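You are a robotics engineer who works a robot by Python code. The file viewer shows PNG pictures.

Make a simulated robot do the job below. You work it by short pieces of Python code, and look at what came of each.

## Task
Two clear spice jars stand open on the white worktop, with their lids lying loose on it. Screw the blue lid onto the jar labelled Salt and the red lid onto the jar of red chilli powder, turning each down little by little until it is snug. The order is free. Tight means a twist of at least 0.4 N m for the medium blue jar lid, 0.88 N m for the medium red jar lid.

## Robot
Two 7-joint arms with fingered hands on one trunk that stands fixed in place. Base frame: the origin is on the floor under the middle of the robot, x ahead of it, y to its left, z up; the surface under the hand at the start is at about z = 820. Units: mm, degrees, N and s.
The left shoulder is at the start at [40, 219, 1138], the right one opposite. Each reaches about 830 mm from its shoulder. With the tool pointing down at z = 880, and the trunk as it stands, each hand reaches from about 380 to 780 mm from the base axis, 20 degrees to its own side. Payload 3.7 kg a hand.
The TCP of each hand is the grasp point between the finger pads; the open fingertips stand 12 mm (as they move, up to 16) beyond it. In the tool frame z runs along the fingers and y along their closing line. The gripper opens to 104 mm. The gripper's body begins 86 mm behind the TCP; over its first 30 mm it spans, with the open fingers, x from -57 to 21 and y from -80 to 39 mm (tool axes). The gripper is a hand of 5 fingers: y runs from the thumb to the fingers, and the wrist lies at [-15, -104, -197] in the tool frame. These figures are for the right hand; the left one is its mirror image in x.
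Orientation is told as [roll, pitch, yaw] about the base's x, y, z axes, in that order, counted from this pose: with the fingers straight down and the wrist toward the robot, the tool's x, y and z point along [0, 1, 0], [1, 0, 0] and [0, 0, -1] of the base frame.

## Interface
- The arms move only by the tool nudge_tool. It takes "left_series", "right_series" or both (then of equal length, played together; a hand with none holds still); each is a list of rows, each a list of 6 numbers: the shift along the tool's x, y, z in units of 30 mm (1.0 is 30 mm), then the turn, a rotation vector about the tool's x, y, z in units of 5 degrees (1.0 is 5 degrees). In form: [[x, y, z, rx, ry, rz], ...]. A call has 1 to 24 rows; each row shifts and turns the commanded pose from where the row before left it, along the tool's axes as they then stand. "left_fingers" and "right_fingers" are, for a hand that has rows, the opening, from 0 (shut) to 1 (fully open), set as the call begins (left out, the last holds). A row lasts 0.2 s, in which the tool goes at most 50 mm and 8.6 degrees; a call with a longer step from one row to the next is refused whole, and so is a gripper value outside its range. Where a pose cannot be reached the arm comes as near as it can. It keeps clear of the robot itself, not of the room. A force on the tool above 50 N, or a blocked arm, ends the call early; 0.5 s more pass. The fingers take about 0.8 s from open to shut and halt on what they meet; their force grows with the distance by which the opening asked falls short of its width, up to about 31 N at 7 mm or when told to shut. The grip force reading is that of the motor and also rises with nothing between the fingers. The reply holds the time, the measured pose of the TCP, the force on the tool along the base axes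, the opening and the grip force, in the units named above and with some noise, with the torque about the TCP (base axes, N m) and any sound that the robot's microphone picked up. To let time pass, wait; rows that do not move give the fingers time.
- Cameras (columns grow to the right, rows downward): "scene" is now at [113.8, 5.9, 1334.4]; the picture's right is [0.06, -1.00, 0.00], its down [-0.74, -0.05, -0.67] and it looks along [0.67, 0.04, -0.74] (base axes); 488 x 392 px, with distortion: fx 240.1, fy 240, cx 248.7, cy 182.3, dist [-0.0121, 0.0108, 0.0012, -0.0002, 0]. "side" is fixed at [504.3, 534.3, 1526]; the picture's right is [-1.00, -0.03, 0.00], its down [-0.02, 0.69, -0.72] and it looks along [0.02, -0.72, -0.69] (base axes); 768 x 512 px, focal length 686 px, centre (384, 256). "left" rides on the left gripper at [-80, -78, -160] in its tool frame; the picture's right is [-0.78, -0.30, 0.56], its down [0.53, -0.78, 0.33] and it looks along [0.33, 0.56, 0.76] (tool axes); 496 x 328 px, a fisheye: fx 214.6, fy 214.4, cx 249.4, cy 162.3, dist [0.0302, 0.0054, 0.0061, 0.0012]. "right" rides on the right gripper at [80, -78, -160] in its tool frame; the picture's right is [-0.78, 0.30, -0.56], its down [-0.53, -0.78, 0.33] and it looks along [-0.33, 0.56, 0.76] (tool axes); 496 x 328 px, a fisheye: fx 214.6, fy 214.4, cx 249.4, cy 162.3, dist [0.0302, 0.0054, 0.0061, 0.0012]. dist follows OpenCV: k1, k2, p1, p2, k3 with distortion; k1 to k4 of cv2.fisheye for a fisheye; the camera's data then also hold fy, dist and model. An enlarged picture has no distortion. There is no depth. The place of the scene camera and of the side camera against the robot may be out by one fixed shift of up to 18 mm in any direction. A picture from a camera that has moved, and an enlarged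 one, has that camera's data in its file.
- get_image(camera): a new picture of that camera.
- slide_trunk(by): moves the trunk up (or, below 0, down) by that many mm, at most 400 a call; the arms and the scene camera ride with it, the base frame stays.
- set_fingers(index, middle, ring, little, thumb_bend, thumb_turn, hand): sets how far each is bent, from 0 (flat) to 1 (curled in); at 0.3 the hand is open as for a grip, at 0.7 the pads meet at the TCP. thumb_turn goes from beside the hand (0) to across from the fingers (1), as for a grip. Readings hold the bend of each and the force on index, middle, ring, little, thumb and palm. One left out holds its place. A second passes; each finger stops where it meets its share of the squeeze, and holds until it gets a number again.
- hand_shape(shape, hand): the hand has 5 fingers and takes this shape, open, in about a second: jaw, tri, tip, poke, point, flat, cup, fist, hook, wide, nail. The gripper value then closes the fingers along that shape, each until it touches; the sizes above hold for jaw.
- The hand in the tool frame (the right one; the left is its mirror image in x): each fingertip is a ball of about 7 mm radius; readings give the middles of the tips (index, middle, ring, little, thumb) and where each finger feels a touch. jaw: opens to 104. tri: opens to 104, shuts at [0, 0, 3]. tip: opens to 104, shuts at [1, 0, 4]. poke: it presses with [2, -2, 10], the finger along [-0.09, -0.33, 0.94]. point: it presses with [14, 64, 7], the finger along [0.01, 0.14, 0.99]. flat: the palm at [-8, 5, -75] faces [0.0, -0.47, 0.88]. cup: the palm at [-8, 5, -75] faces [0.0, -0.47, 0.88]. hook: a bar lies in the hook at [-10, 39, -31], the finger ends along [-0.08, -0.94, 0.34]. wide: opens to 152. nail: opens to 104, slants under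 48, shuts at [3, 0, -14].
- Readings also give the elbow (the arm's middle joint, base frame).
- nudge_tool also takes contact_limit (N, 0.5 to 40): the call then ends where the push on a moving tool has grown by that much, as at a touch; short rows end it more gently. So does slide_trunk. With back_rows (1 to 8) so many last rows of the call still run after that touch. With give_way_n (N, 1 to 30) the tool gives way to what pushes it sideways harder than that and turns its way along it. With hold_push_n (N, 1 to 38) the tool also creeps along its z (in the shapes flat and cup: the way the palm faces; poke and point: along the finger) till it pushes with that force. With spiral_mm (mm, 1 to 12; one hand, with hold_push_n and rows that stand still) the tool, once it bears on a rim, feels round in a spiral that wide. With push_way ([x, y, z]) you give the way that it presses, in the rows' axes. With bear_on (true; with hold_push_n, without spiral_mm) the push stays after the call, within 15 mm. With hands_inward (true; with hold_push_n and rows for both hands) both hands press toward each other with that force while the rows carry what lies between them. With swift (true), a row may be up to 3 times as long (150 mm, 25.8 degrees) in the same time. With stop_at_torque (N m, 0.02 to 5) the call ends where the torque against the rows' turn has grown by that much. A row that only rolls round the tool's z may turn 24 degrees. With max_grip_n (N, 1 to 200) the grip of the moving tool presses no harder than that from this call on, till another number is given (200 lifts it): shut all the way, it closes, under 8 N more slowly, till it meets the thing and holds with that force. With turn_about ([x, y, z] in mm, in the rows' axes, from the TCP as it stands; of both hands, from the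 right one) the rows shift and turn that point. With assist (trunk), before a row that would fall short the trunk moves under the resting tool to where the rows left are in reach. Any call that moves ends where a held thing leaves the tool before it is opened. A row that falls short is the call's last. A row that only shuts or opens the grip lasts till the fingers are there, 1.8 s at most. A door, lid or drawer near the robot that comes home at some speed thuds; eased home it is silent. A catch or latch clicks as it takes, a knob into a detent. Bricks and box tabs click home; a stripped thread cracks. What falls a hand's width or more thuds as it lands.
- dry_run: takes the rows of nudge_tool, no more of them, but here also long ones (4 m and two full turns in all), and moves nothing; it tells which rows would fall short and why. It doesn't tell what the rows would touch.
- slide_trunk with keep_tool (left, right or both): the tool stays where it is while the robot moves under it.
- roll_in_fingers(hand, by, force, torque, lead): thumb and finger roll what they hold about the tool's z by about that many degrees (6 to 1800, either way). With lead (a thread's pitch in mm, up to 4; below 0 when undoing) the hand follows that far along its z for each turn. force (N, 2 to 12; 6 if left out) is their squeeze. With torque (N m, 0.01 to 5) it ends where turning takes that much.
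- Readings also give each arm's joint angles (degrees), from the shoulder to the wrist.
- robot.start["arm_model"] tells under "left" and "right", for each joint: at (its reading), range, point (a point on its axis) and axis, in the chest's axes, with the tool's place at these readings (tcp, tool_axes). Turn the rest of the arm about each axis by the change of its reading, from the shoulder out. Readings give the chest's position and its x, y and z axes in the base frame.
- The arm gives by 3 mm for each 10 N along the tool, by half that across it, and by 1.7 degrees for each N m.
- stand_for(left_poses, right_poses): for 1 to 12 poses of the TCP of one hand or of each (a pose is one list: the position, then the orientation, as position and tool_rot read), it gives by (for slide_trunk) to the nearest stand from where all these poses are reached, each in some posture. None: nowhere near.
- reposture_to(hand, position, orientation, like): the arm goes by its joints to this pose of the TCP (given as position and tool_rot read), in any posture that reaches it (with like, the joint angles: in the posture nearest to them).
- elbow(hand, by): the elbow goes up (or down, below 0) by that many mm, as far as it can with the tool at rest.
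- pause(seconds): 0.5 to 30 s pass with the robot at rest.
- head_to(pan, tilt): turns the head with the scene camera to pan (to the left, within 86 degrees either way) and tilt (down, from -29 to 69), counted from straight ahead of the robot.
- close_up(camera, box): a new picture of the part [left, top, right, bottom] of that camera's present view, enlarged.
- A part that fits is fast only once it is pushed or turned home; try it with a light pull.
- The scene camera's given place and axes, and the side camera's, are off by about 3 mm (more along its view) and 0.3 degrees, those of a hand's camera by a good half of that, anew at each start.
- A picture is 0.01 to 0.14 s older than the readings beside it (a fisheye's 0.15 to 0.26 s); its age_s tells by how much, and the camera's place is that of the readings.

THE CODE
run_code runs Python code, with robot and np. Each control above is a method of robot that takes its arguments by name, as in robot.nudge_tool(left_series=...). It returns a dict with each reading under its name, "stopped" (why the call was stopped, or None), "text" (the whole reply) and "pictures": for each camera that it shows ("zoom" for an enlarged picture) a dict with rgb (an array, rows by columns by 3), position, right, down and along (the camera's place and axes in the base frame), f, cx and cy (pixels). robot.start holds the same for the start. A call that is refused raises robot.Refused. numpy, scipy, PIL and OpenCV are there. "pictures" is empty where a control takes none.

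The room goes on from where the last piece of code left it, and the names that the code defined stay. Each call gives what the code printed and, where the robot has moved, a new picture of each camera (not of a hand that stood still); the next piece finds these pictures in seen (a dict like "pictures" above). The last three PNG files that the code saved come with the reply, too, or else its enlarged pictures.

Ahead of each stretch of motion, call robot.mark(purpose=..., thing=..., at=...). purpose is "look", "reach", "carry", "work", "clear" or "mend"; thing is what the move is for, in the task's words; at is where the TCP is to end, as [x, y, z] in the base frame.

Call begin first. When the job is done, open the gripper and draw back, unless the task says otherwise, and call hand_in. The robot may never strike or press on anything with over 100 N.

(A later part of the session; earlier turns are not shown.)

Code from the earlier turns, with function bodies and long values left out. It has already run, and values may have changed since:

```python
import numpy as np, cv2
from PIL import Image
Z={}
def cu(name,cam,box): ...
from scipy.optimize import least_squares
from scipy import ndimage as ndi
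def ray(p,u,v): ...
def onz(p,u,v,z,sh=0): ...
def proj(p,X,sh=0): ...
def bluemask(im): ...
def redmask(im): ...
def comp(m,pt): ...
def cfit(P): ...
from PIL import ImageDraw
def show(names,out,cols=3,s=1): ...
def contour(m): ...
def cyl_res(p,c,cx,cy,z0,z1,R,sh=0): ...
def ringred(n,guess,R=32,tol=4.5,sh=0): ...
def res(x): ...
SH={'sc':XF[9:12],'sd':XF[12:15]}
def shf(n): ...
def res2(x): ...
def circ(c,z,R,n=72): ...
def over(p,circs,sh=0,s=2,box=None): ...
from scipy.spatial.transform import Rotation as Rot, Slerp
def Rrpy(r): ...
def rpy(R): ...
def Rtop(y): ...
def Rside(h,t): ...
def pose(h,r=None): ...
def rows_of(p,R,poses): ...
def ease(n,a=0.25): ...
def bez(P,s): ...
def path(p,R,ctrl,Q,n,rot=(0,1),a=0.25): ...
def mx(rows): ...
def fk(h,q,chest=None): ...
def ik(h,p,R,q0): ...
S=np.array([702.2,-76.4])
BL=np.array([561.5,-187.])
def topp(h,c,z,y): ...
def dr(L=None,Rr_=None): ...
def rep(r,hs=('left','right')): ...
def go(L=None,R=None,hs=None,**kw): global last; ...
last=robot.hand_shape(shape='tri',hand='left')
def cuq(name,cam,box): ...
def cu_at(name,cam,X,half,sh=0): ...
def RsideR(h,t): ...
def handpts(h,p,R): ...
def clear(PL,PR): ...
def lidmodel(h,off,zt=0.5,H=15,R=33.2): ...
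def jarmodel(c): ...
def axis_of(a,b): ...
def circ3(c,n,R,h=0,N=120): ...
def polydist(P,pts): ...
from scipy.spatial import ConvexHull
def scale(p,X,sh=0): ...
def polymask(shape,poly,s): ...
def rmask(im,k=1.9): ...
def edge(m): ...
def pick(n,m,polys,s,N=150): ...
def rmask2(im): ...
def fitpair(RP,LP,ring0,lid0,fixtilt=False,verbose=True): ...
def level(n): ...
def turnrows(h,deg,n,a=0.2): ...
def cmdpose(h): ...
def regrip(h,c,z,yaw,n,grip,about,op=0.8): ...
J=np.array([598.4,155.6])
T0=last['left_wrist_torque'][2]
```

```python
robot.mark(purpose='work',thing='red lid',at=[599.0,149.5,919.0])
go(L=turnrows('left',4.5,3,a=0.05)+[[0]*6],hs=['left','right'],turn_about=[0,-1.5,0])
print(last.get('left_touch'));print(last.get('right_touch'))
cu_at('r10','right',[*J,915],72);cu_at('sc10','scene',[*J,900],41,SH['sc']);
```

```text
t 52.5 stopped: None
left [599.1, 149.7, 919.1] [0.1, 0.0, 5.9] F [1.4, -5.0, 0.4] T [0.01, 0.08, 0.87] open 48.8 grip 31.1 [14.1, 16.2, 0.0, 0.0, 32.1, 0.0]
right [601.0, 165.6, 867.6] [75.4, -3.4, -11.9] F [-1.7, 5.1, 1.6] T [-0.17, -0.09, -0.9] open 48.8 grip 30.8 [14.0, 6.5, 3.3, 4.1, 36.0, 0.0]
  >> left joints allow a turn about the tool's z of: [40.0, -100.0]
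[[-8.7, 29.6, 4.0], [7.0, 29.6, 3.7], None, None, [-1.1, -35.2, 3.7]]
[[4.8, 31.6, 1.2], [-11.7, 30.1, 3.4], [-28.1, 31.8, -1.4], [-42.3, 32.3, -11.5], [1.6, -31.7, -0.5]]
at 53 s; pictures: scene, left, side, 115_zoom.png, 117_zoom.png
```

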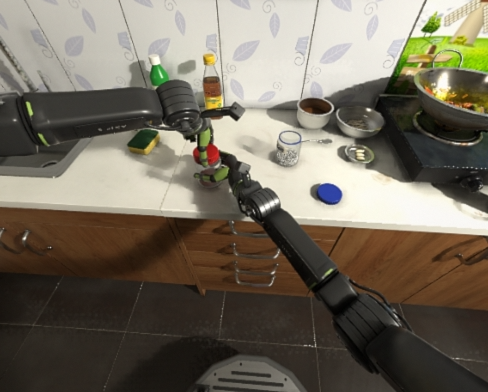

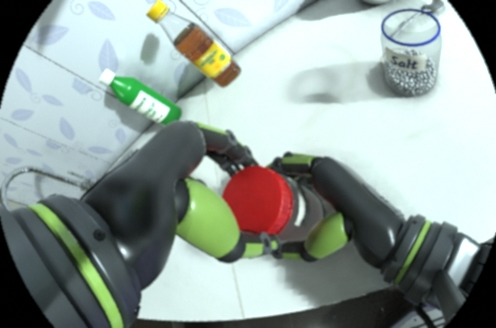

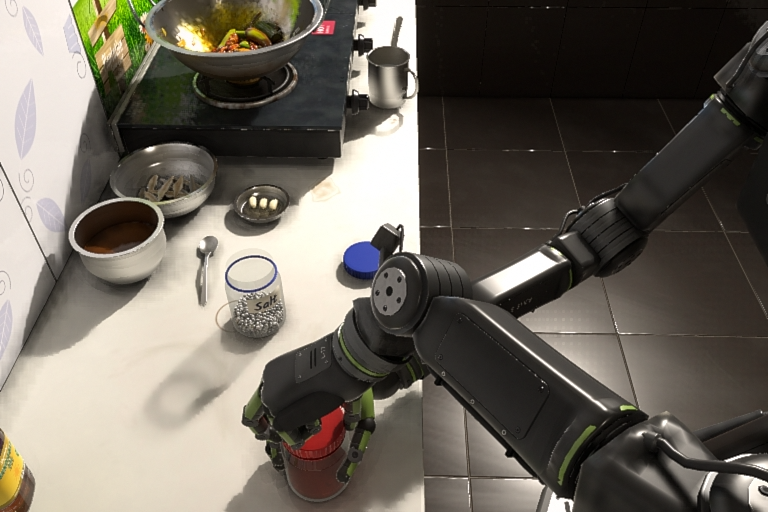

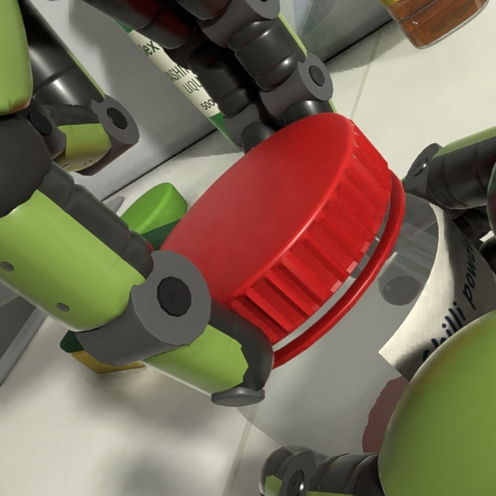

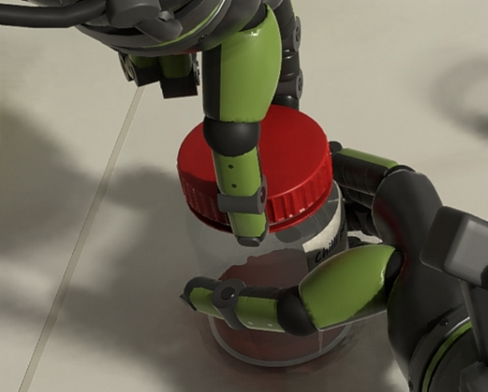

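```python
def fit_single(n,mask,c0,dz=17.5):
    p=Z[n];e=edge(ndi.binary_fill_holes(mask));yy,xx=np.nonzero(e);E=np.c_[xx,yy].astype(float)[::2]
    def hull(x):
        a=axis_of(x[3],x[4]);P=proj(p,np.r_[circ3(x[:3],a,33.2,-0.8),circ3(x[:3],a,33.2,0.8),circ3(x[:3],a,33.0,dz)]);return P[ConvexHull(P).vertices]
    x=np.r_[c0,0,0]
    for tol in (25,12,6,3,2):
        d=polydist(hull(x),E);k=(np.abs(d)<tol)
        x=least_squares(lambda x:np.r_[polydist(hull(x),E[k]),x[3:]*0.5],x,loss='cauchy',f_scale=tol/3).x
    return x,k.sum()
def unwrap(n,x,R,h0,h1,a0=-200,a1=-70,k=8):
    a=axis_of(x[3],x[4]);e1=np.cross([0,1,0],a);e1/=np.linalg.norm(e1);e2=np.cross(a,e1)
    A,Hh=np.meshgrid(np.radians(np.arange(a0,a1,1/k)),np.arange(h1,h0,-0.2))
    X=x[:3]+Hh[...,None]*a+R*(np.cos(A)[...,None]*e1+np.sin(A)[...,None]*e2)
    uv=proj(Z[n],X).astype(np.float32);return cv2.remap(Z[n]['rgb'],uv[...,0],uv[...,1],cv2.INTER_CUBIC)
ims=[];FX={}
for n,c0 in (('r7',[597,156,906]),('r8',[598,155,906]),('r9',[598,149,906]),('r10',[598,149,906])):
    x,k=fit_single(n,rmask2(Z[n]['rgb'])&rmask(Z[n]['rgb'],1.5),np.array(c0,float));FX[n]=x;print(n,x.round(1),k)
    im=Image.fromarray(np.vstack([unwrap(n,x,33.2,-3,20),unwrap(n,x,36,-40,-12)]));d=ImageDraw.Draw(im)
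    for a in range(0,130,10):d.line([a*8,110,a*8,125],fill='blue');d.text((a*8+2,112),str(a-200),fill='blue')
    ims.append(im)
show(ims,'a.png',cols=1)
```

```text
r7 [602.  157.5 907.1  -2.4  -1.6] 273
r8 [598.6 153.3 908.9  -1.   -1.9] 273
r9 [596.9 150.5 909.2  -0.6   0.8] 192
r10 [597.3 151.3 909.1  -0.6   0.4] 206
at 53 s; pictures: a.png
```

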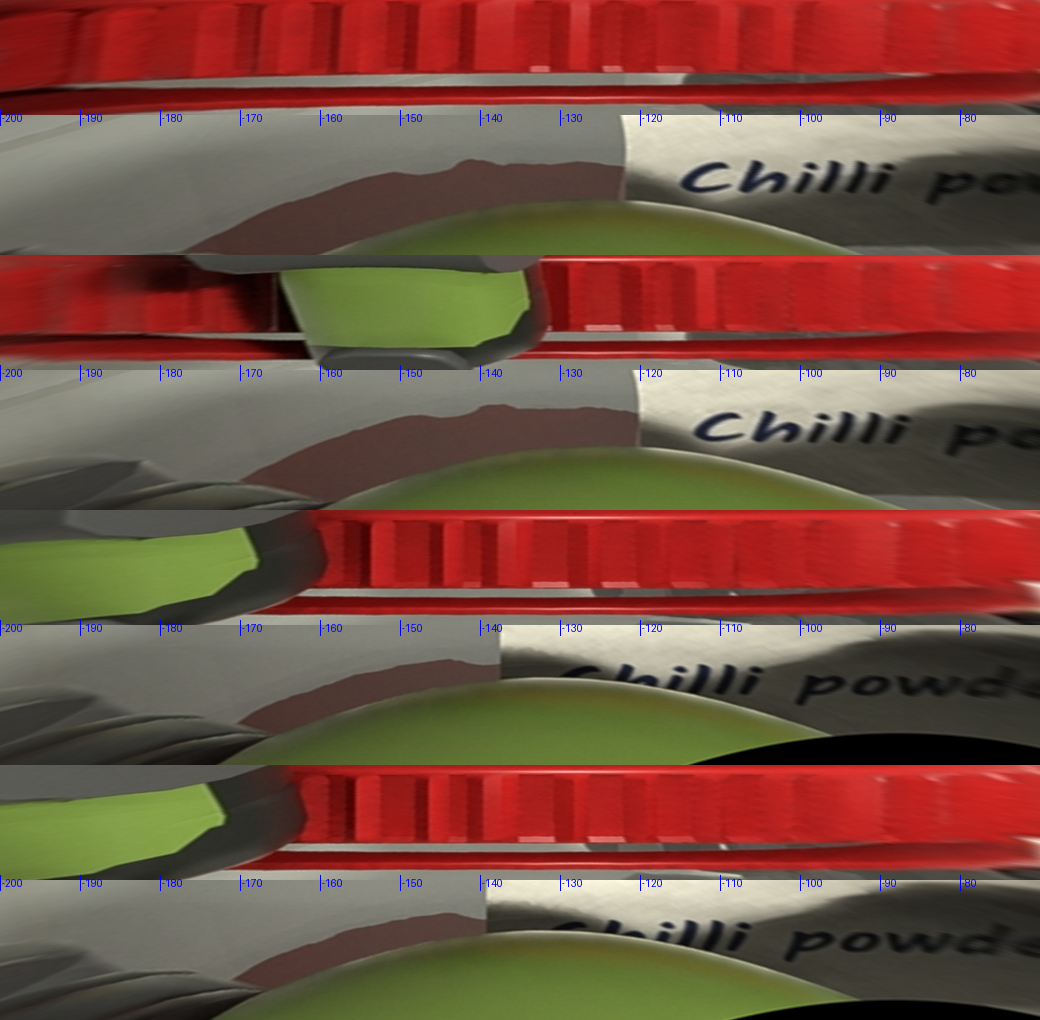

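```python
robot.mark(purpose='work',thing='red lid',at=[599.0,149.5,918.5])
go(L=[[0]*6]*2+turnrows('left',12,7,a=0.05),hs=['left','right'],turn_about=[0,-1.5,0],hold_push_n=10,stop_at_torque=0.33)
print(last['left_fingertips'],last.get('left_touch'));print(last.get('right_touch'))
cu_at('r11','right',[*J,915],72);cu_at('sc11','scene',[*J,900],41,SH['sc']);
def unwraps(ns,out='a.png',mk=None,a0=-200,a1=-70):
    ims=[]
    for n in ns:
        x=FX[n];im=Image.fromarray(np.vstack([unwrap(n,x,33.2,-3,20,a0,a1),unwrap(n,x,36,-40,-12,a0,a1)]));d=ImageDraw.Draw(im)
        for a in range(0,a1-a0,10):d.line([a*8,110,a*8,125],fill='blue');d.text((a*8+2,112),str(a+a0),fill='blue')
        ims.append(im)
    show(ims,out,cols=1)
FX['r11'],k=fit_single('r11',rmask2(Z['r11']['rgb'])&rmask(Z['r11']['rgb'],1.5),FX['r10'][:3]);print(FX['r11'].round(1),k)
unwraps(['r10','r11']);show(['r11','sc11'],'b.png',cols=2)
```

```text
t 55.6 stopped: None
left [599.8, 149.5, 918.6] [0.0, -0.2, -6.3] F [-2.2, -6.2, 10.0] T [-0.07, 0.26, 0.97] open 49.4 grip 30.4 [14.2, 15.7, 0.0, 0.0, 34.3, 0.0]
right [599.5, 167.7, 867.1] [75.6, -3.4, -11.7] F [1.8, 8.7, 0.3] T [-0.14, -0.1, -0.81] open 47.8 grip 31.4 [16.6, 4.6, 4.0, 5.2, 37.9, 0.1]
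  >> left joints allow a turn about the tool's z of: [20.0, -120.0]
[[-9.7, 32.7, 4.3], [6.9, 32.2, 2.7], [24.8, -3.6, -66.0], [36.9, -6.2, -71.3], [-4.5, -39.1, 2.3]] [[-8.3, 27.5, 4.4], [7.2, 27.9, 3.6], None, None, [-4.2, -36.6, 3.3]]
[[7.9, 38.5, -27.1], [-11.4, 30.4, 1.1], [-26.8, 32.1, -0.4], [-42.0, 34.3, -13.5], [1.7, -35.3, -18.6]]
[599.1 148.6 909.3   1.8   0.8] 215
at 56 s; pictures: scene, left, side, a.png, b.png
```

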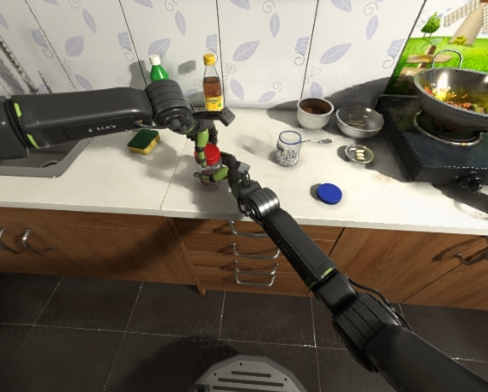

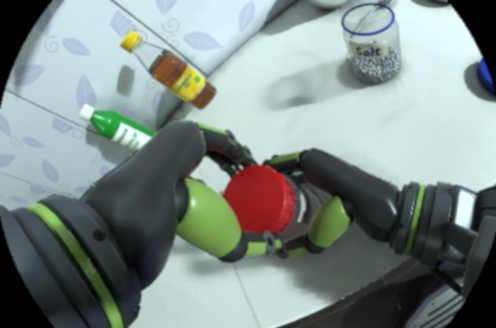

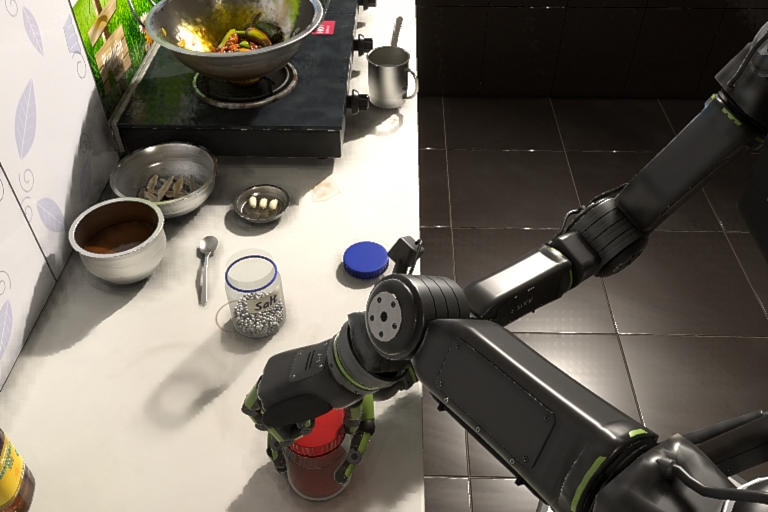

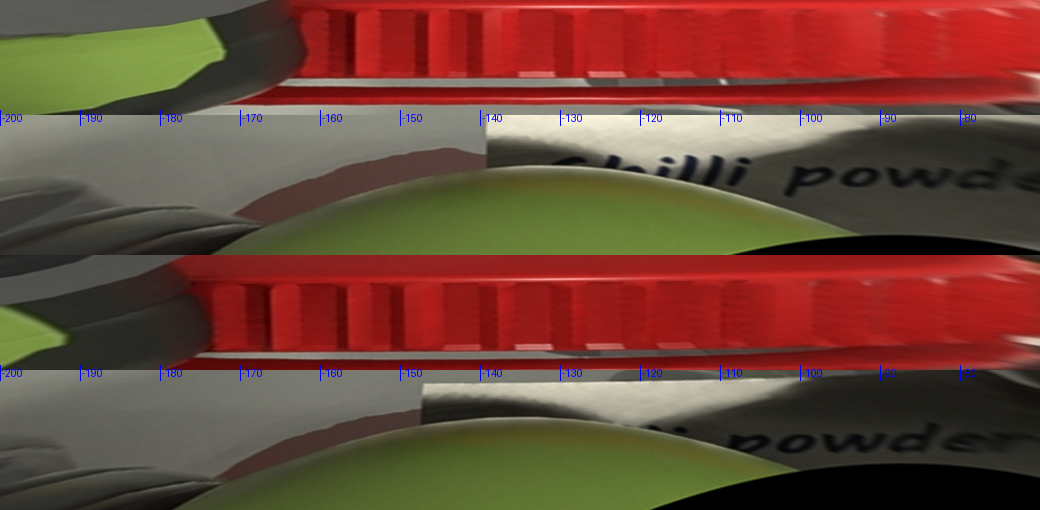

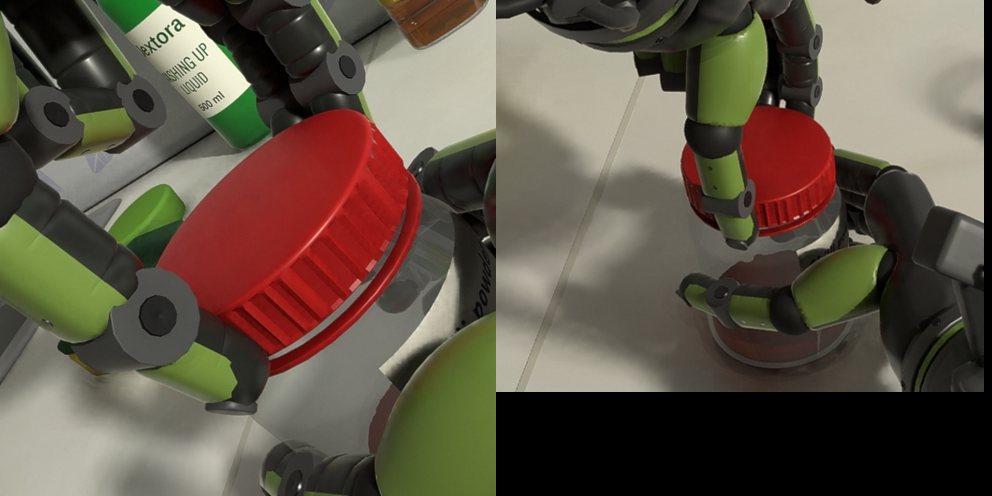

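```python
FX['r1']=np.array([596.3,156.5,906.2,0,0]);FX['r11'][3:]=[0.5,0.5]
x,k=fit_single('r11',rmask2(Z['r11']['rgb'])&rmask(Z['r11']['rgb'],1.5),FX['r10'][:3]);FX['r11']=x
unwraps(['r1','r11'])
cu_at('sd11','side',[599,149,900],64,SH['sd']);cu_at('l11','left',[599,149,915],55)
show(['sd11','l11'],'b.png',cols=2)
```

```text
at 56 s; pictures: a.png, b.png
```

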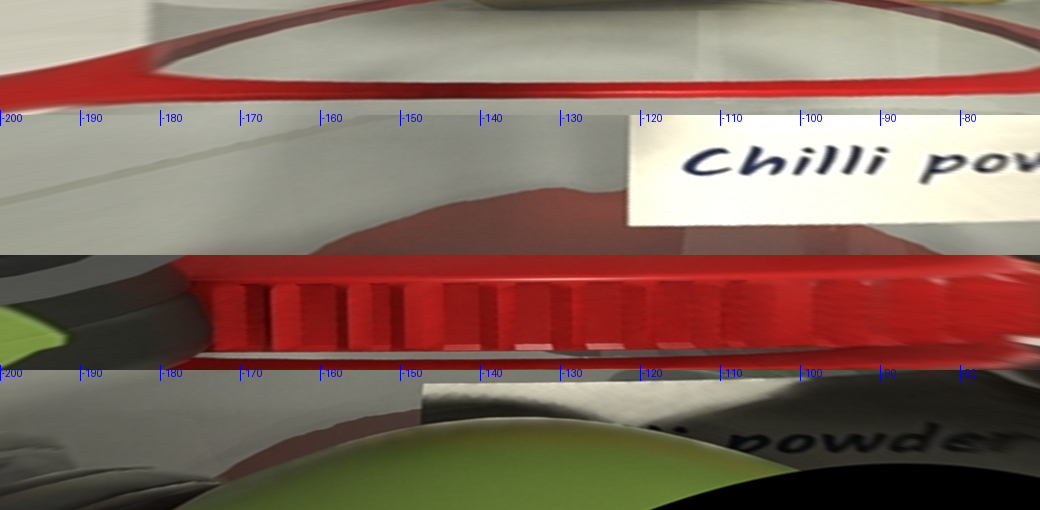

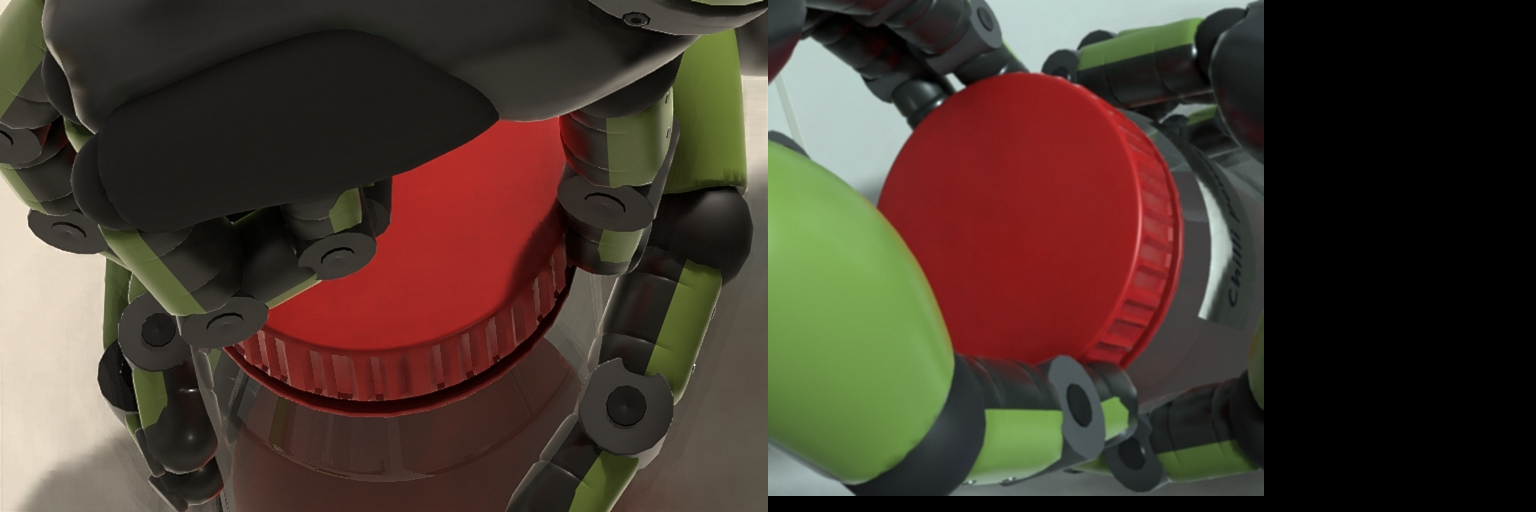

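```python
p,R=cmdpose('left');up=np.array([600,148,975.])
robot.mark(purpose='clear',thing='red lid',at=up.tolist())
go(L=[[0]*6]+rows_of(p,R,path(p,R,[up],Rtop(0),5,a=0.4)),left_fingers=0.9,hs=['left','right'])
cu_at('r12','right',[599,149,915],72);cu_at('sc12','scene',[599,149,900],41,SH['sc']);cu_at('l12','left',[599,149,915],45)
FX['r12'],k=fit_single('r12',rmask2(Z['r12']['rgb'])&rmask(Z['r12']['rgb'],1.5),FX['r11'][:3]);print(FX['r12'].round(1),k)
unwraps(['r12'],a0=-210,a1=-60);show(['r12','sc12','l12'],'b.png',cols=3)
```

```text
t 58.7 stopped: None
left [601.0, 145.2, 921.2] [-0.4, 0.1, -5.0] F [0.8, -1.1, -0.8] T [0.04, 0.01, -0.01] open 93.1 grip 0.1 [0.0, 0.1, 0.0, 0.0, 0.0, 0.1]
right [599.5, 165.4, 867.9] [75.6, -3.2, -10.3] F [0.2, 0.6, 0.9] T [0.03, 0.01, -0.03] open 47.2 grip 30.7 [19.9, 4.9, 4.2, 4.7, 35.4, 0.0]
  >> left hand out of reach, approached as far as the arm can: row 1 (row 1: the arm can't take that pose from this posture; short by 0.0 mm and 3.0 degrees) | left joints allow a turn about the tool's z of: [30.0, -110.0]
[598.6 142.6 909.1   1.8   1.4] 252
at 59 s; pictures: scene, left, side, a.png, b.png
```

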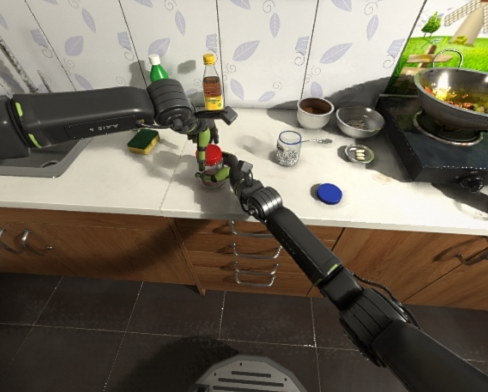

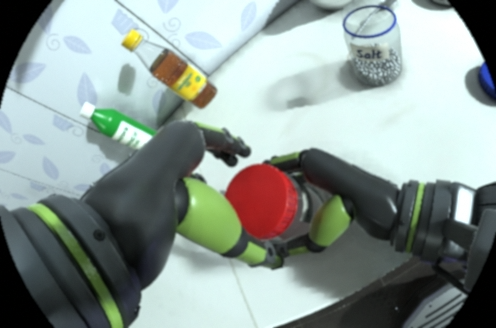

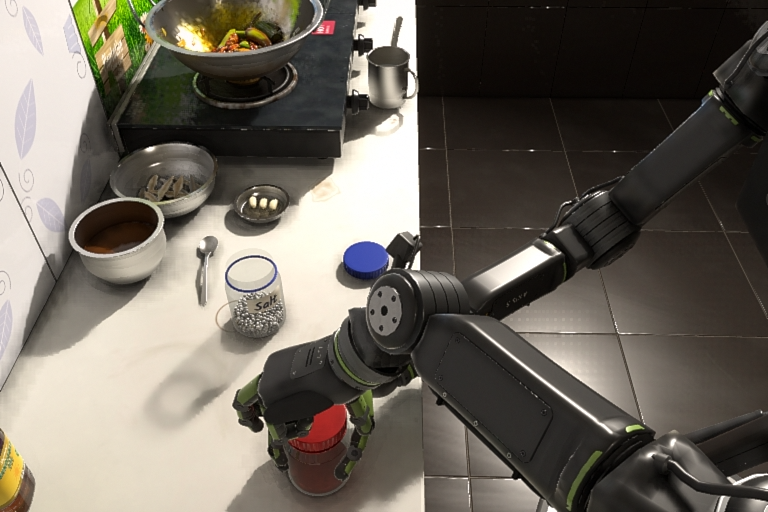

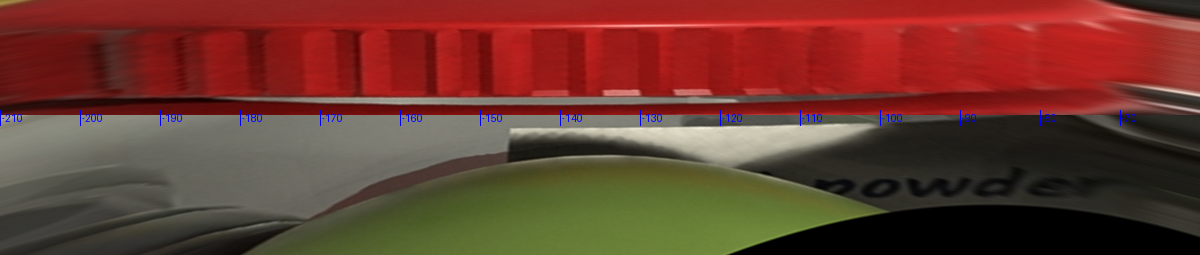

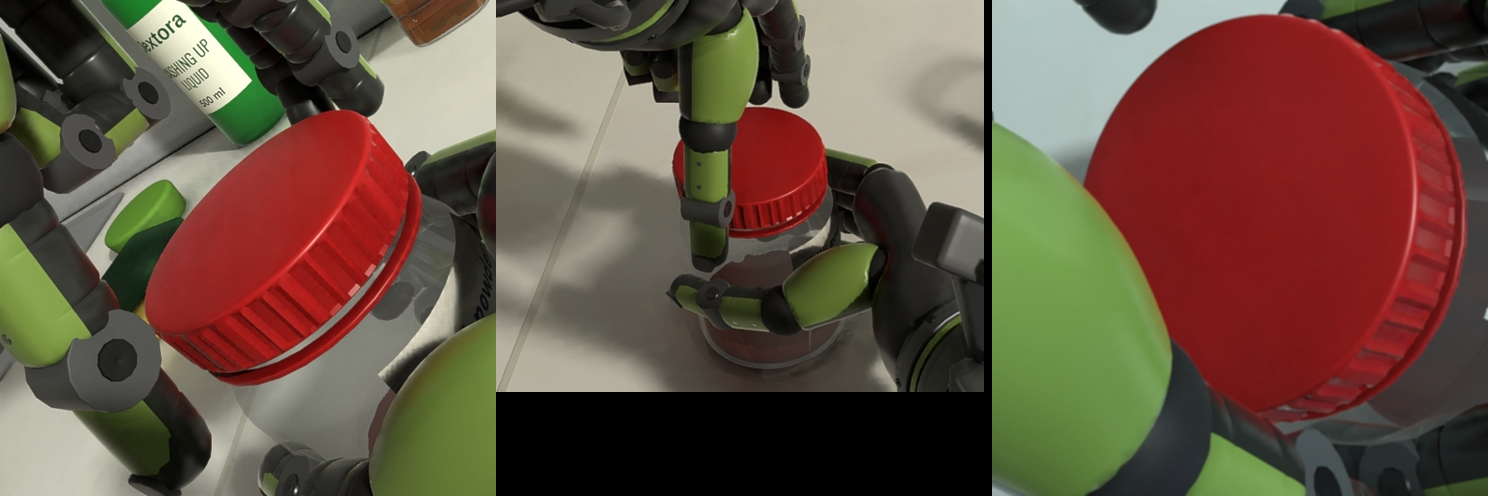

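```python
print(last['left_joint angles'],last['left_elbow'],last['chest position'])
p,R=pose('left')
rows=rows_of(p,R,path(p,R,[up],Rtop(0),5,a=0.4))
print(robot.dry_run(left_series=rows)['text'])
print(robot.dry_run(left_series=[[0]*6]+rows)['text'].split('\n')[0])
cu_at('sd12','side',[520,60,1030],130,SH['sd']);cu_at('sc13','scene',[520,60,1030],70,SH['sc']);
```

```text
[95.7, 36.1, -101.9, 90.5, -117.1, 59.0, -120.1] [308.9, 392.2, 1161.3] [4.2, 3.1, 1137.7]
every row is in reach
left fingertips at the last pose, as now bent (base frame): [[653.0, 145.0, 963.0], [653.0, 163.0, 963.0], [592.0, 179.0, 1022.0], [591.0, 191.0, 1028.0], [544.0, 154.0, 963.0]]
every row is in reach
at 59 s; pictures: scene, side, 140_zoom.png, 142_zoom.png
```

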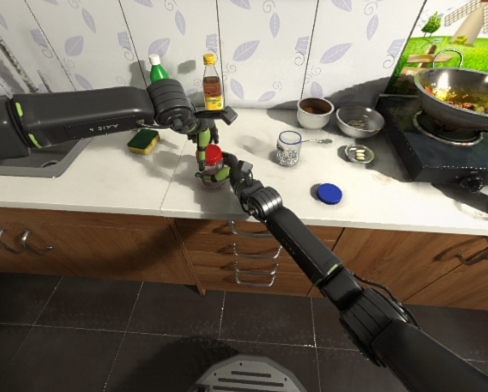

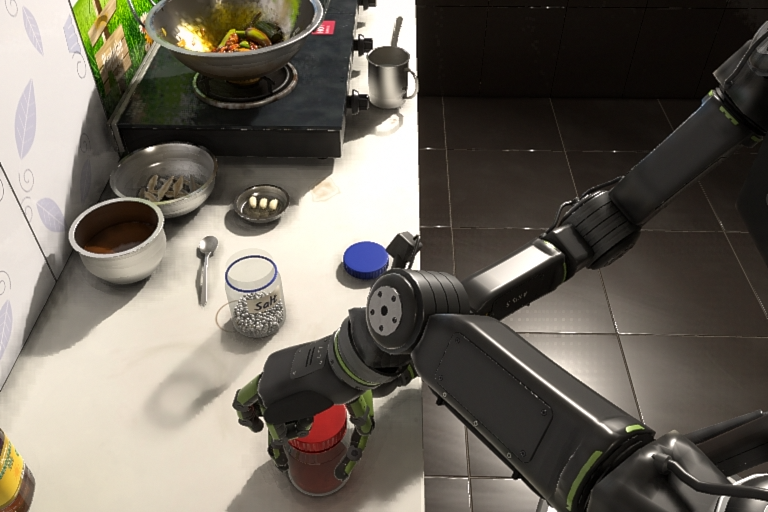

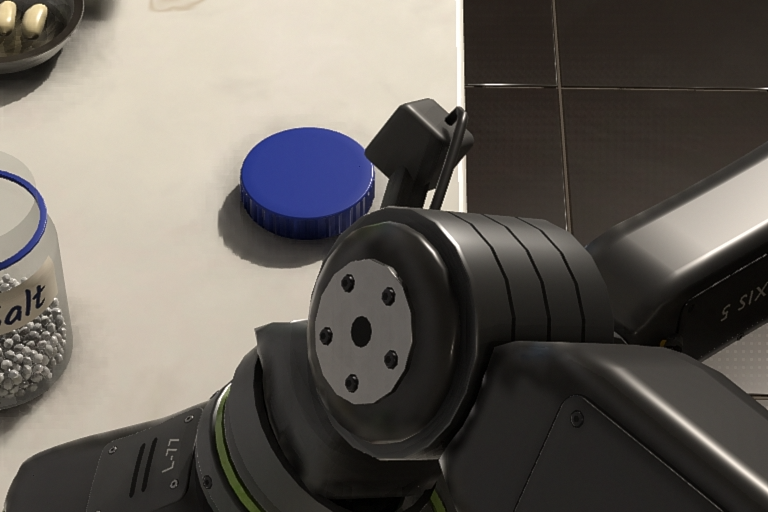

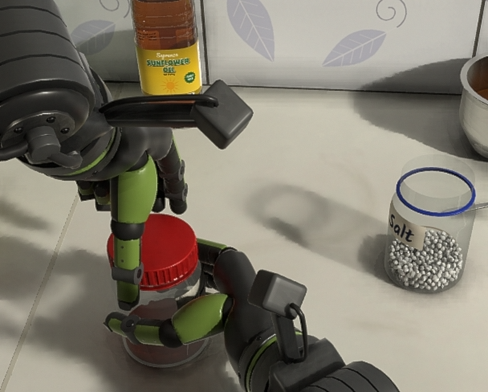

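```python
pl,Rl=pose('left');pr,Rr=pose('right');up=np.array([603,140,985.])
PL=path(pl,Rl,[pl+[0,0,40],up],Rtop(2),7,a=0.35)+[]
c0=np.array([599,147,870.]);PR=[(pr,Rr)]*2
for e in ease(5,0.4):
    D=Rot.from_euler('z',15*e,degrees=True).as_matrix();PR.append((c0+np.array([-1,10,0])*e+D@(pr-c0),D@Rr))
rl,rr=rows_of(pl,Rl,PL),rows_of(pr,Rr,PR)
t=robot.dry_run(left_series=rl,right_series=rr)['text'];print(t.split('\n')[0])
if t.startswith('every'):
    robot.mark(purpose='clear',thing='red lid',at=up.tolist())
    go(L=rl,R=rr)
    print(last['right_joint angles'],last['left_joint angles'])
```

```text
every row is in reach
t 61.2 stopped: None
left [600.9, 147.6, 976.5] [0.0, 0.2, 2.0] F [0.6, -0.2, 0.3] T [0.0, 0.02, -0.01] open 93.1 grip 0.0 [0.1, 0.1, 0.0, 0.1, 0.0, 0.0]
right [593.6, 173.9, 867.2] [75.8, -3.1, 4.8] F [0.4, -0.3, -0.5] T [-0.03, -0.01, 0.03] open 47.2 grip 30.8 [19.6, 4.9, 4.0, 4.0, 33.6, 0.0]
  >> left joints allow a turn about the tool's z of: [30.0, -100.0] | right joints allow a turn about the tool's z of: [90.0, -40.0]
[63.9, 7.7, -93.1, 57.9, -121.9, -9.8, -89.2] [101.3, 34.5, -99.6, 90.1, -113.6, 68.2, -116.1]
at 61 s; pictures: scene, right, left, side
```

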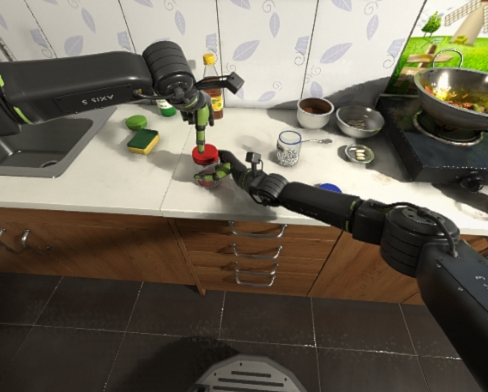

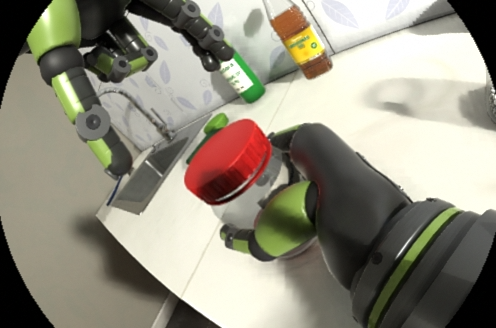

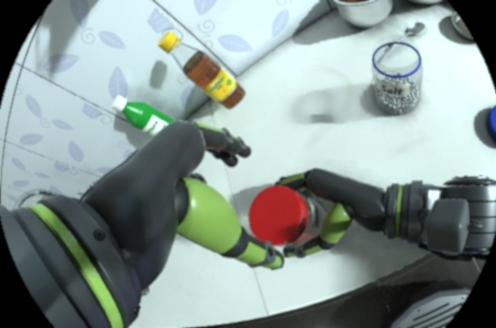

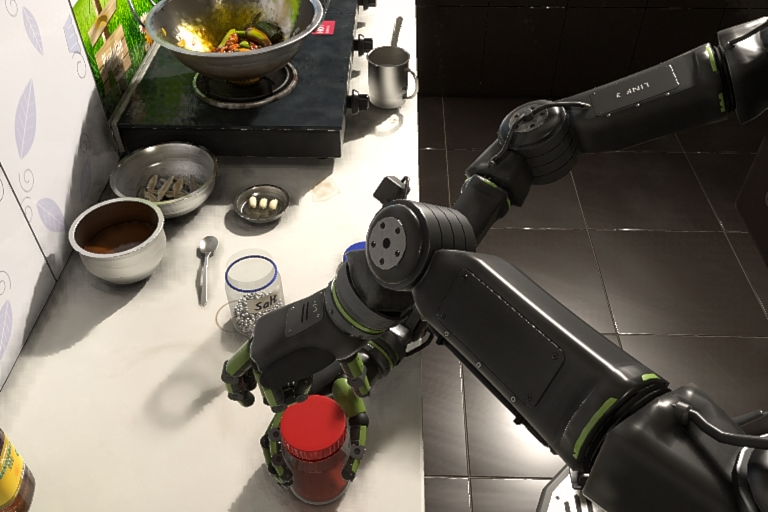

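```python
def tipsbase(h):
    p,R=pose(h);return (np.array(last[h+'_fingertips'])@R.T+p).round()
print(robot.dry_run(left_series=[[0]*6],right_series=[[0]*6])['text']);print(tipsbase('left').tolist(),tipsbase('right').tolist())
def dense(h,p,R):
    s=1 if h=='right' else -1
    T=[([0,-60,2],9),([0,-62,-25],11),([0,-65,-60],18),([0,-55,-90],24)]
    for x,dz in ((7,0),(-11,0),(-28,-4),(-45,-20)): T+=[([x,59,3+dz],8),([x,66,-15+dz*.8],9),([x,60,-40+dz*.5],10),([x,30,-72],14)]
    T+=[([-15,0,-90],33),([-38,0,-90],20),([-15,-30,-115],38),([-15,-60,-145],38),([-15,-104,-197],48),([80,-78,-160],30)]
    P=np.array([t[0] for t in T],float);P[:,0]*=s;return P@R.T+p,np.array([t[1] for t in T])
def obst(h,P,jars,q0=None):
    out=[];q=np.array(last[h+'_joint angles'])
    for p,R in P:
        X,r=dense(h,p,R);q,_=ik(h,p,R,q);Jn=fk(h,q)[2]
        X=np.r_[X,[Jn[3]+(Jn[5]-Jn[3])*t for t in (.25,.5,.75)]];r=np.r_[r,[45]*3];o=[]
        for c in jars:
            dr_=np.maximum(np.linalg.norm(X[:,:2]-c,axis=1)-36,0);dz=np.maximum(X[:,2]-925,0);o.append(int((np.hypot(dr_,dz)-r).min()))
        o.append(int((X[:,2]-r-820)[X[:,0]+r>490].min()));out.append(o)
    print(h,'clear (chilli,salt,top):',out)
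CHn=np.array([598,156.])
pl,Rl=pose('left');pr,Rr=pose('right')
PR=[(pr,Rr)]+path(pr,Rr,[pr-Rr[:,2]*150,[545,40,930],[550,-150,1000],[*BL,960],[*BL,882]],Rtop(12),21,rot=(0.17,0.9),a=0.25)
QS=Rside(-65,13);GS=np.r_[S,870]-QS@np.array([0,-1,-8.]);preS=GS-QS[:,2]*25+[0,0,112]
PL=[(pl,Rl)]*6+path(pl,Rl,[[620,120,1020],[670,20,1010],preS],QS,16,rot=(0.0,1),a=0.25)
rl,rr=rows_of(pl,Rl,PL),rows_of(pr,Rr,PR);print(mx(rl),mx(rr),GS,preS)
obst('right',PR,[CHn,S]);obst('left',PL,[CHn,S]);clear(PL,PR)
print(robot.dry_run(left_series=rl,right_series=rr)['text'])
P2=path(preS,QS,[GS-QS[:,2]*22+[0,0,15],GS],QS,8);obst('left',P2,[CHn,S])
dr(PL[8::2]+[PL[-1]]+P2)
```

```text
every row is in reach
left fingertips at the last pose, as now bent (base frame): [[656.0, 139.0, 972.0], [656.0, 157.0, 972.0], [594.0, 170.0, 1032.0], [592.0, 182.0, 1038.0], [547.0, 144.0, 973.0]]
right fingertips at the last pose, as now bent (base frame): [[625.0, 181.0, 874.0], [627.0, 177.0, 858.0], [633.0, 171.0, 843.0], [636.0, 155.0, 832.0], [562.0, 174.0, 868.0]]
[[655.0, 140.0, 972.0], [655.0, 158.0, 972.0], [593.0, 172.0, 1032.0], [592.0, 185.0, 1039.0], [546.0, 146.0, 974.0]] [[624.0, 181.0, 874.0], [626.0, 177.0, 858.0], [633.0, 171.0, 843.0], [636.0, 155.0, 832.0], [562.0, 173.0, 868.0]]
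(np.float64(19.96405835430958), np.float64(6.657229822203754)) (np.float64(27.025907237681473), np.float64(6.600748201591023)) [706.40060045 -83.04201516 868.20039157] [696.10593587 -60.96503573 985.82416792]
right clear (chilli,salt,top): [[3, 111, 2], [6, 109, 3], [12, 104, 5], [10, 95, 8], [11, 85, 14], [18, 72, 21], [32, 59, 33], [48, 48, 46], [67, 33, 61], [88, 22, 75], [110, 20, 90], [135, 25, 101], [160, 36, 110], [186, 45, 117], [212, 55, 121], [237, 61, 120], [260, 69, 109], [271, 70, 91], [275, 72, 74], [271, 73, 61], [268, 73, 53], [267, 73, 51]]
left clear (chilli,salt,top): [[45, 185, 145], [45, 185, 145], [45, 185, 145], [45, 185, 145], [45, 185, 145], [45, 185, 145], [46, 184, 147], [50, 182, 152], [56, 176, 158], [63, 167, 165], [71, 156, 169], [80, 144, 170], [91, 132, 168], [96, 121, 165], [95, 110, 160], [88, 96, 153], [82, 82, 145], [80, 65, 136], [77, 51, 128], [73, 42, 122], [72, 37, 119], [71, 35, 117]]
0 [601. 148. 976.] [594. 174. 867.] 71 (1, 4) | 1 [601. 148. 976.] [594. 171. 868.] 71 (1, 4) | 
2 [601. 148. 976.] [594. 164. 870.] 73 (0, 6) | 3 [601. 148. 976.] [595. 152. 873.] 75 (0, 6) | 
4 [601. 148. 976.] [594. 134. 878.] 72 (1, 1) | 5 [601. 148. 976.] [593. 112. 885.] 70 (1, 1) | 
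6 [602. 146. 978.] [589.  87. 895.] 75 (1, 1) | 7 [605. 142. 984.] [584.  63. 905.] 86 (1, 1) | 
8 [610. 133. 991.] [578.  38. 915.] 98 (1, 1) | 9 [618. 119. 998.] [573.  14. 925.] 108 (0, 1) | 
10 [ 627.  102. 1003.] [568. -11. 935.] 103 (0, 1) | 11 [ 636.   85. 1006.] [563. -36. 943.] 99 (0, 1) | 
12 [ 644.   67. 1007.] [560. -62. 950.] 98 (0, 1) | 13 [ 653.   49. 1006.] [558. -89. 954.] 100 (0, 1) | 
14 [ 661.   30. 1005.] [ 557. -116.  956.] 105 (0, 1) | 15 [ 669.   12. 1002.] [ 557. -142.  953.] 111 (0, 1) | 
16 [676.  -6. 999.] [ 559. -166.  941.] 115 (0, 4) | 17 [683. -24. 995.] [ 560. -180.  922.] 102 (0, 4) | 
18 [689. -40. 992.] [ 561. -185.  905.] 93 (0, 4) | 19 [693. -52. 988.] [ 561. -187.  892.] 85 (0, 4) | 
20 [695. -59. 987.] [ 561. -187.  885.] 81 (0, 4) | 21 [696. -61. 986.] [ 562. -187.  882.] 79 (0, 4) | 
every row is in reach
left fingertips at the last pose, as now bent (base frame): [[749.0, -45.0, 994.0], [747.0, -41.0, 976.0], [666.0, -11.0, 974.0], [661.0, -4.0, 963.0], [649.0, -89.0, 985.0]]
right fingertips at the last pose, as now bent (base frame): [[591.0, -175.0, 880.0], [595.0, -192.0, 879.0], [603.0, -206.0, 882.0], [607.0, -221.0, 895.0], [529.0, -191.0, 881.0]]
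left clear (chilli,salt,top): [[68, 32, 112], [57, 23, 97], [46, 19, 77], [38, 14, 56], [34, 14, 36], [36, 14, 17], [40, 14, 3], [42, 14, 0]]
left hand would fall short: row 12, 13, 14, 15, 16 (row 12: the arm would meet the other arm; short by 4.0 mm and 0.0 degrees; the last pose is in reach with the trunk moved by -100.0 mm; with assist the robot looks for a place from which the rows are in reach)
at 61 s; pictures: scene, side
```

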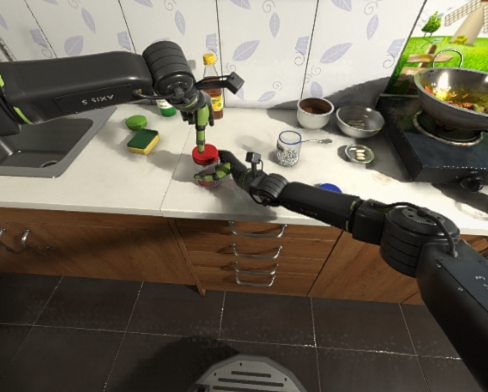

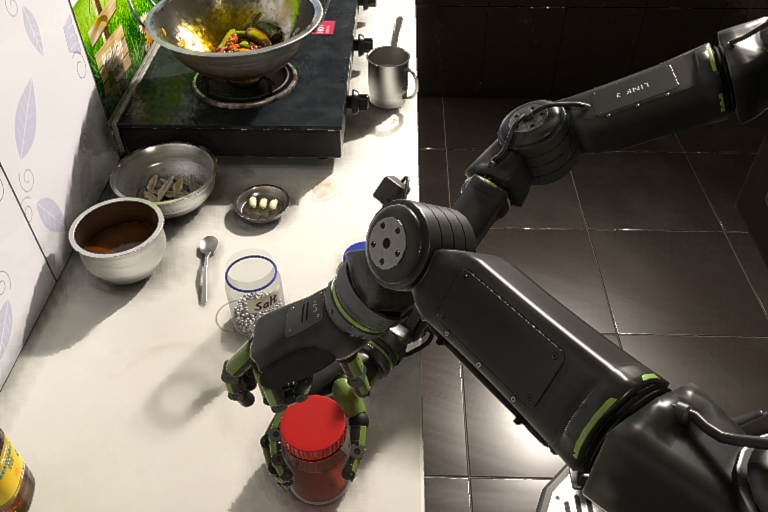

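```python
PR=[(pr,Rr)]+path(pr,Rr,[pr-Rr[:,2]*150,[535,40,930],[540,-150,1000],[*BL,960],[*BL,882]],Rtop(12),21,rot=(0.17,0.9),a=0.25)
rr=rows_of(pr,Rr,PR)
t=robot.dry_run(left_series=rl,right_series=rr)['text'];print(t.split('\n')[0])
if t.startswith('every'):
    robot.mark(purpose='reach',thing='blue lid',at=[*map(float,BL),882.0])
    go(L=rl,R=rr,right_fingers=1.0)
    print(last['right_joint angles'],last['left_joint angles'],last['left_elbow'])
```

```text
every row is in reach
t 67.9 stopped: None
left [699.5, -62.8, 987.3] [-76.9, -0.2, 25.2] F [-0.4, 0.1, 0.0] T [-0.01, -0.03, -0.01] open 93.1 grip 0.1 [0.1, 0.0, 0.1, 0.0, 0.0, 0.0]
right [560.5, -186.5, 882.6] [0.1, -0.2, 11.8] F [-0.6, -0.1, -0.4] T [0.03, 0.03, 0.0] open 103.1 grip 0.1 [0.1, 0.0, 0.0, 0.1, 0.0, 0.1]
  >> left joints allow a turn about the tool's z of: [80.0, 0.0] | right joints allow a turn about the tool's z of: [150.0, -20.0]
[107.3, 42.3, -124.9, 100.1, -116.8, 41.3, -117.5] [41.8, -6.2, -20.6, 73.0, -164.0, 34.3, -103.7] [262.8, 178.1, 914.7]
at 68 s; pictures: scene, right, left, side
```

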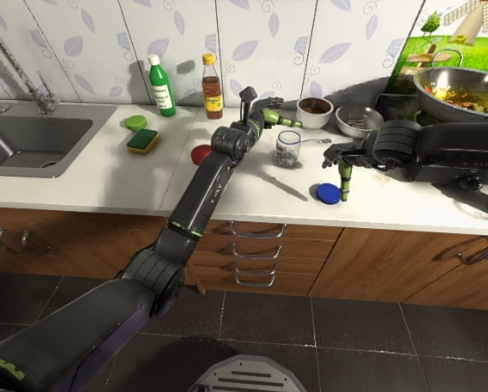

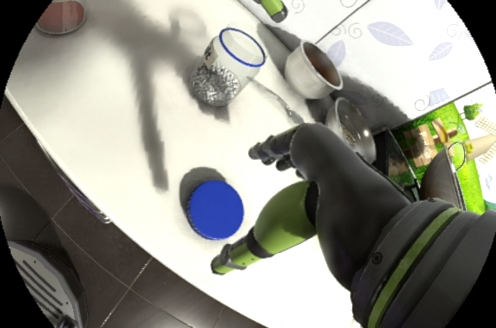

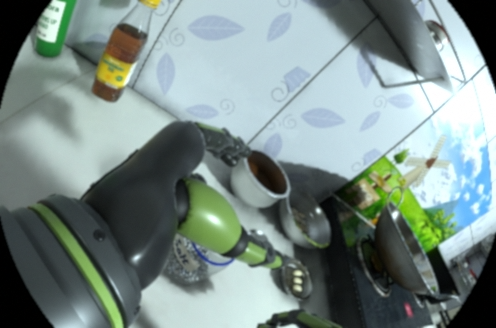

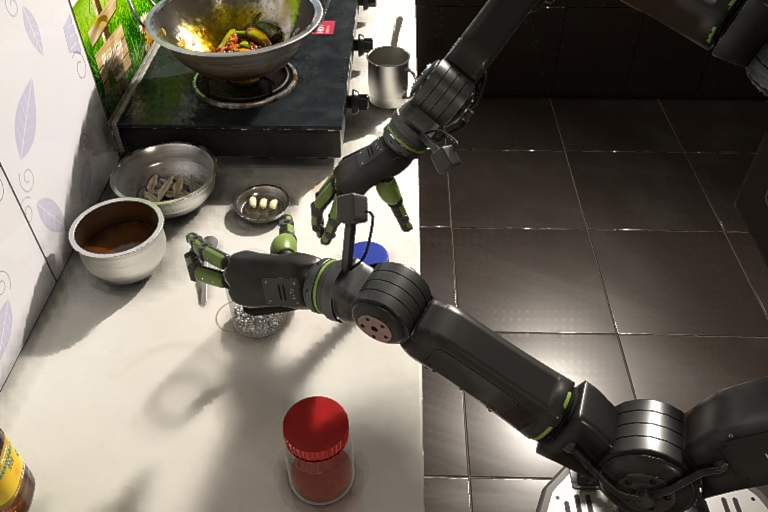

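```python
last=robot.hand_shape(shape='tri',hand='right');print(last['right_fingertips'])
robot.mark(purpose='reach',thing='jar labelled Salt',at=[float(a) for a in GS])
last=robot.hand_shape(shape='jaw',hand='left');print(last['left_fingertips']);rep(last)
cu_at('r_b2','right',[*BL,830],50);cu_at('r_s2','right',[*S,890],55)
c=contour(comp(bluemask(Z['r_b2']['rgb']),(248,248)))
for zt in (832,834,836):
    s=least_squares(lambda x:cyl_res(Z['r_b2'],c,x[0],x[1],zt-14,zt,x[2]),[*BL,33],loss='soft_l1',f_scale=0.3);print(zt,s.x.round(1),s.fun.std())
m=bluemask(Z['r_s2']['rgb']);yy,xx=np.nonzero(m);P=onz(Z['r_s2'],xx,yy,906);k=np.abs(np.linalg.norm(P[:,:2]-S,axis=1)-32)<8
for z in (904,906,908):print(z,cfit(onz(Z['r_s2'],xx[k],yy[k],z)))
show([over('r_b2',[(circ(BL,834,33),'yellow'),(circ(BL,820,33),'lime')]),over('r_s2',jarmodel(S))],'a.png',cols=2)
print('spoon end',onz(robot.start['pictures']['side'],np.array([204.]),np.array([304.]),823,SH['sd']))
for hd in (-65,-68):
    Q=Rside(hd,13);g=np.r_[S,870]-Q@np.array([0,-1,-8.]);pl,Rl=pose('left');P2=path(pl,Rl,[g-Q[:,2]*22+[0,0,15],g],Q,9);obst('left',P2,[CHn,S]);dr(P2)
```

```text
[[7.7, 57.2, 4.6], [-8.5, 59.1, 4.1], [-26.1, -6.7, -51.7], [-36.5, -9.7, -54.8], [0.8, -60.4, 1.3]]
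[[-5.3, 59.0, 2.3], [11.2, 58.9, 4.1], [26.6, 53.0, 1.9], [42.5, 47.4, -14.5], [0.2, -59.4, 2.0]]
t 69.7 stopped: None
left [699.6, -62.9, 987.1] [-76.9, -0.2, 25.2] F [-0.2, -0.2, -0.8] T [-0.03, -0.01, -0.01] open 104.0 grip 0.1 [0.1, 0.0, 0.0, 0.1, 0.0, 0.0]
right [560.6, -186.7, 882.6] [0.1, -0.2, 11.8] F [-0.8, -0.1, -0.2] T [0.0, -0.05, 0.0] open 103.1 grip 0.1 [0.0, 0.0, 0.0, 0.1, 0.0, 0.1]
832 [ 561.5 -185.3   33. ] 0.8093160068707335
834 [ 560.6 -184.7   32.7] 0.8062277222866885
836 [ 559.8 -184.1   32.3] 0.8031569530345054
904 (array([706.31019786, -73.52479633]), np.float64(32.31122385294418))
906 (array([702.88539328, -74.24974519]), np.float64(31.845308584687448))
908 (array([699.46058869, -74.97469405]), np.float64(31.379393316456955))
spoon end [[782.0173026 -95.916969  823.       ]]
left clear (chilli,salt,top): [[70, 34, 115], [61, 27, 103], [50, 20, 85], [41, 15, 66], [36, 13, 48], [35, 13, 30], [37, 13, 13], [40, 14, 3], [42, 14, 0]]
every row is in reach
left clear (chilli,salt,top): [[69, 34, 115], [60, 27, 103], [47, 20, 85], [36, 15, 66], [29, 13, 48], [26, 13, 30], [27, 13, 13], [29, 14, 3], [30, 14, 0]]
every row is in reach
at 70 s; pictures: scene, left, side, a.png
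```

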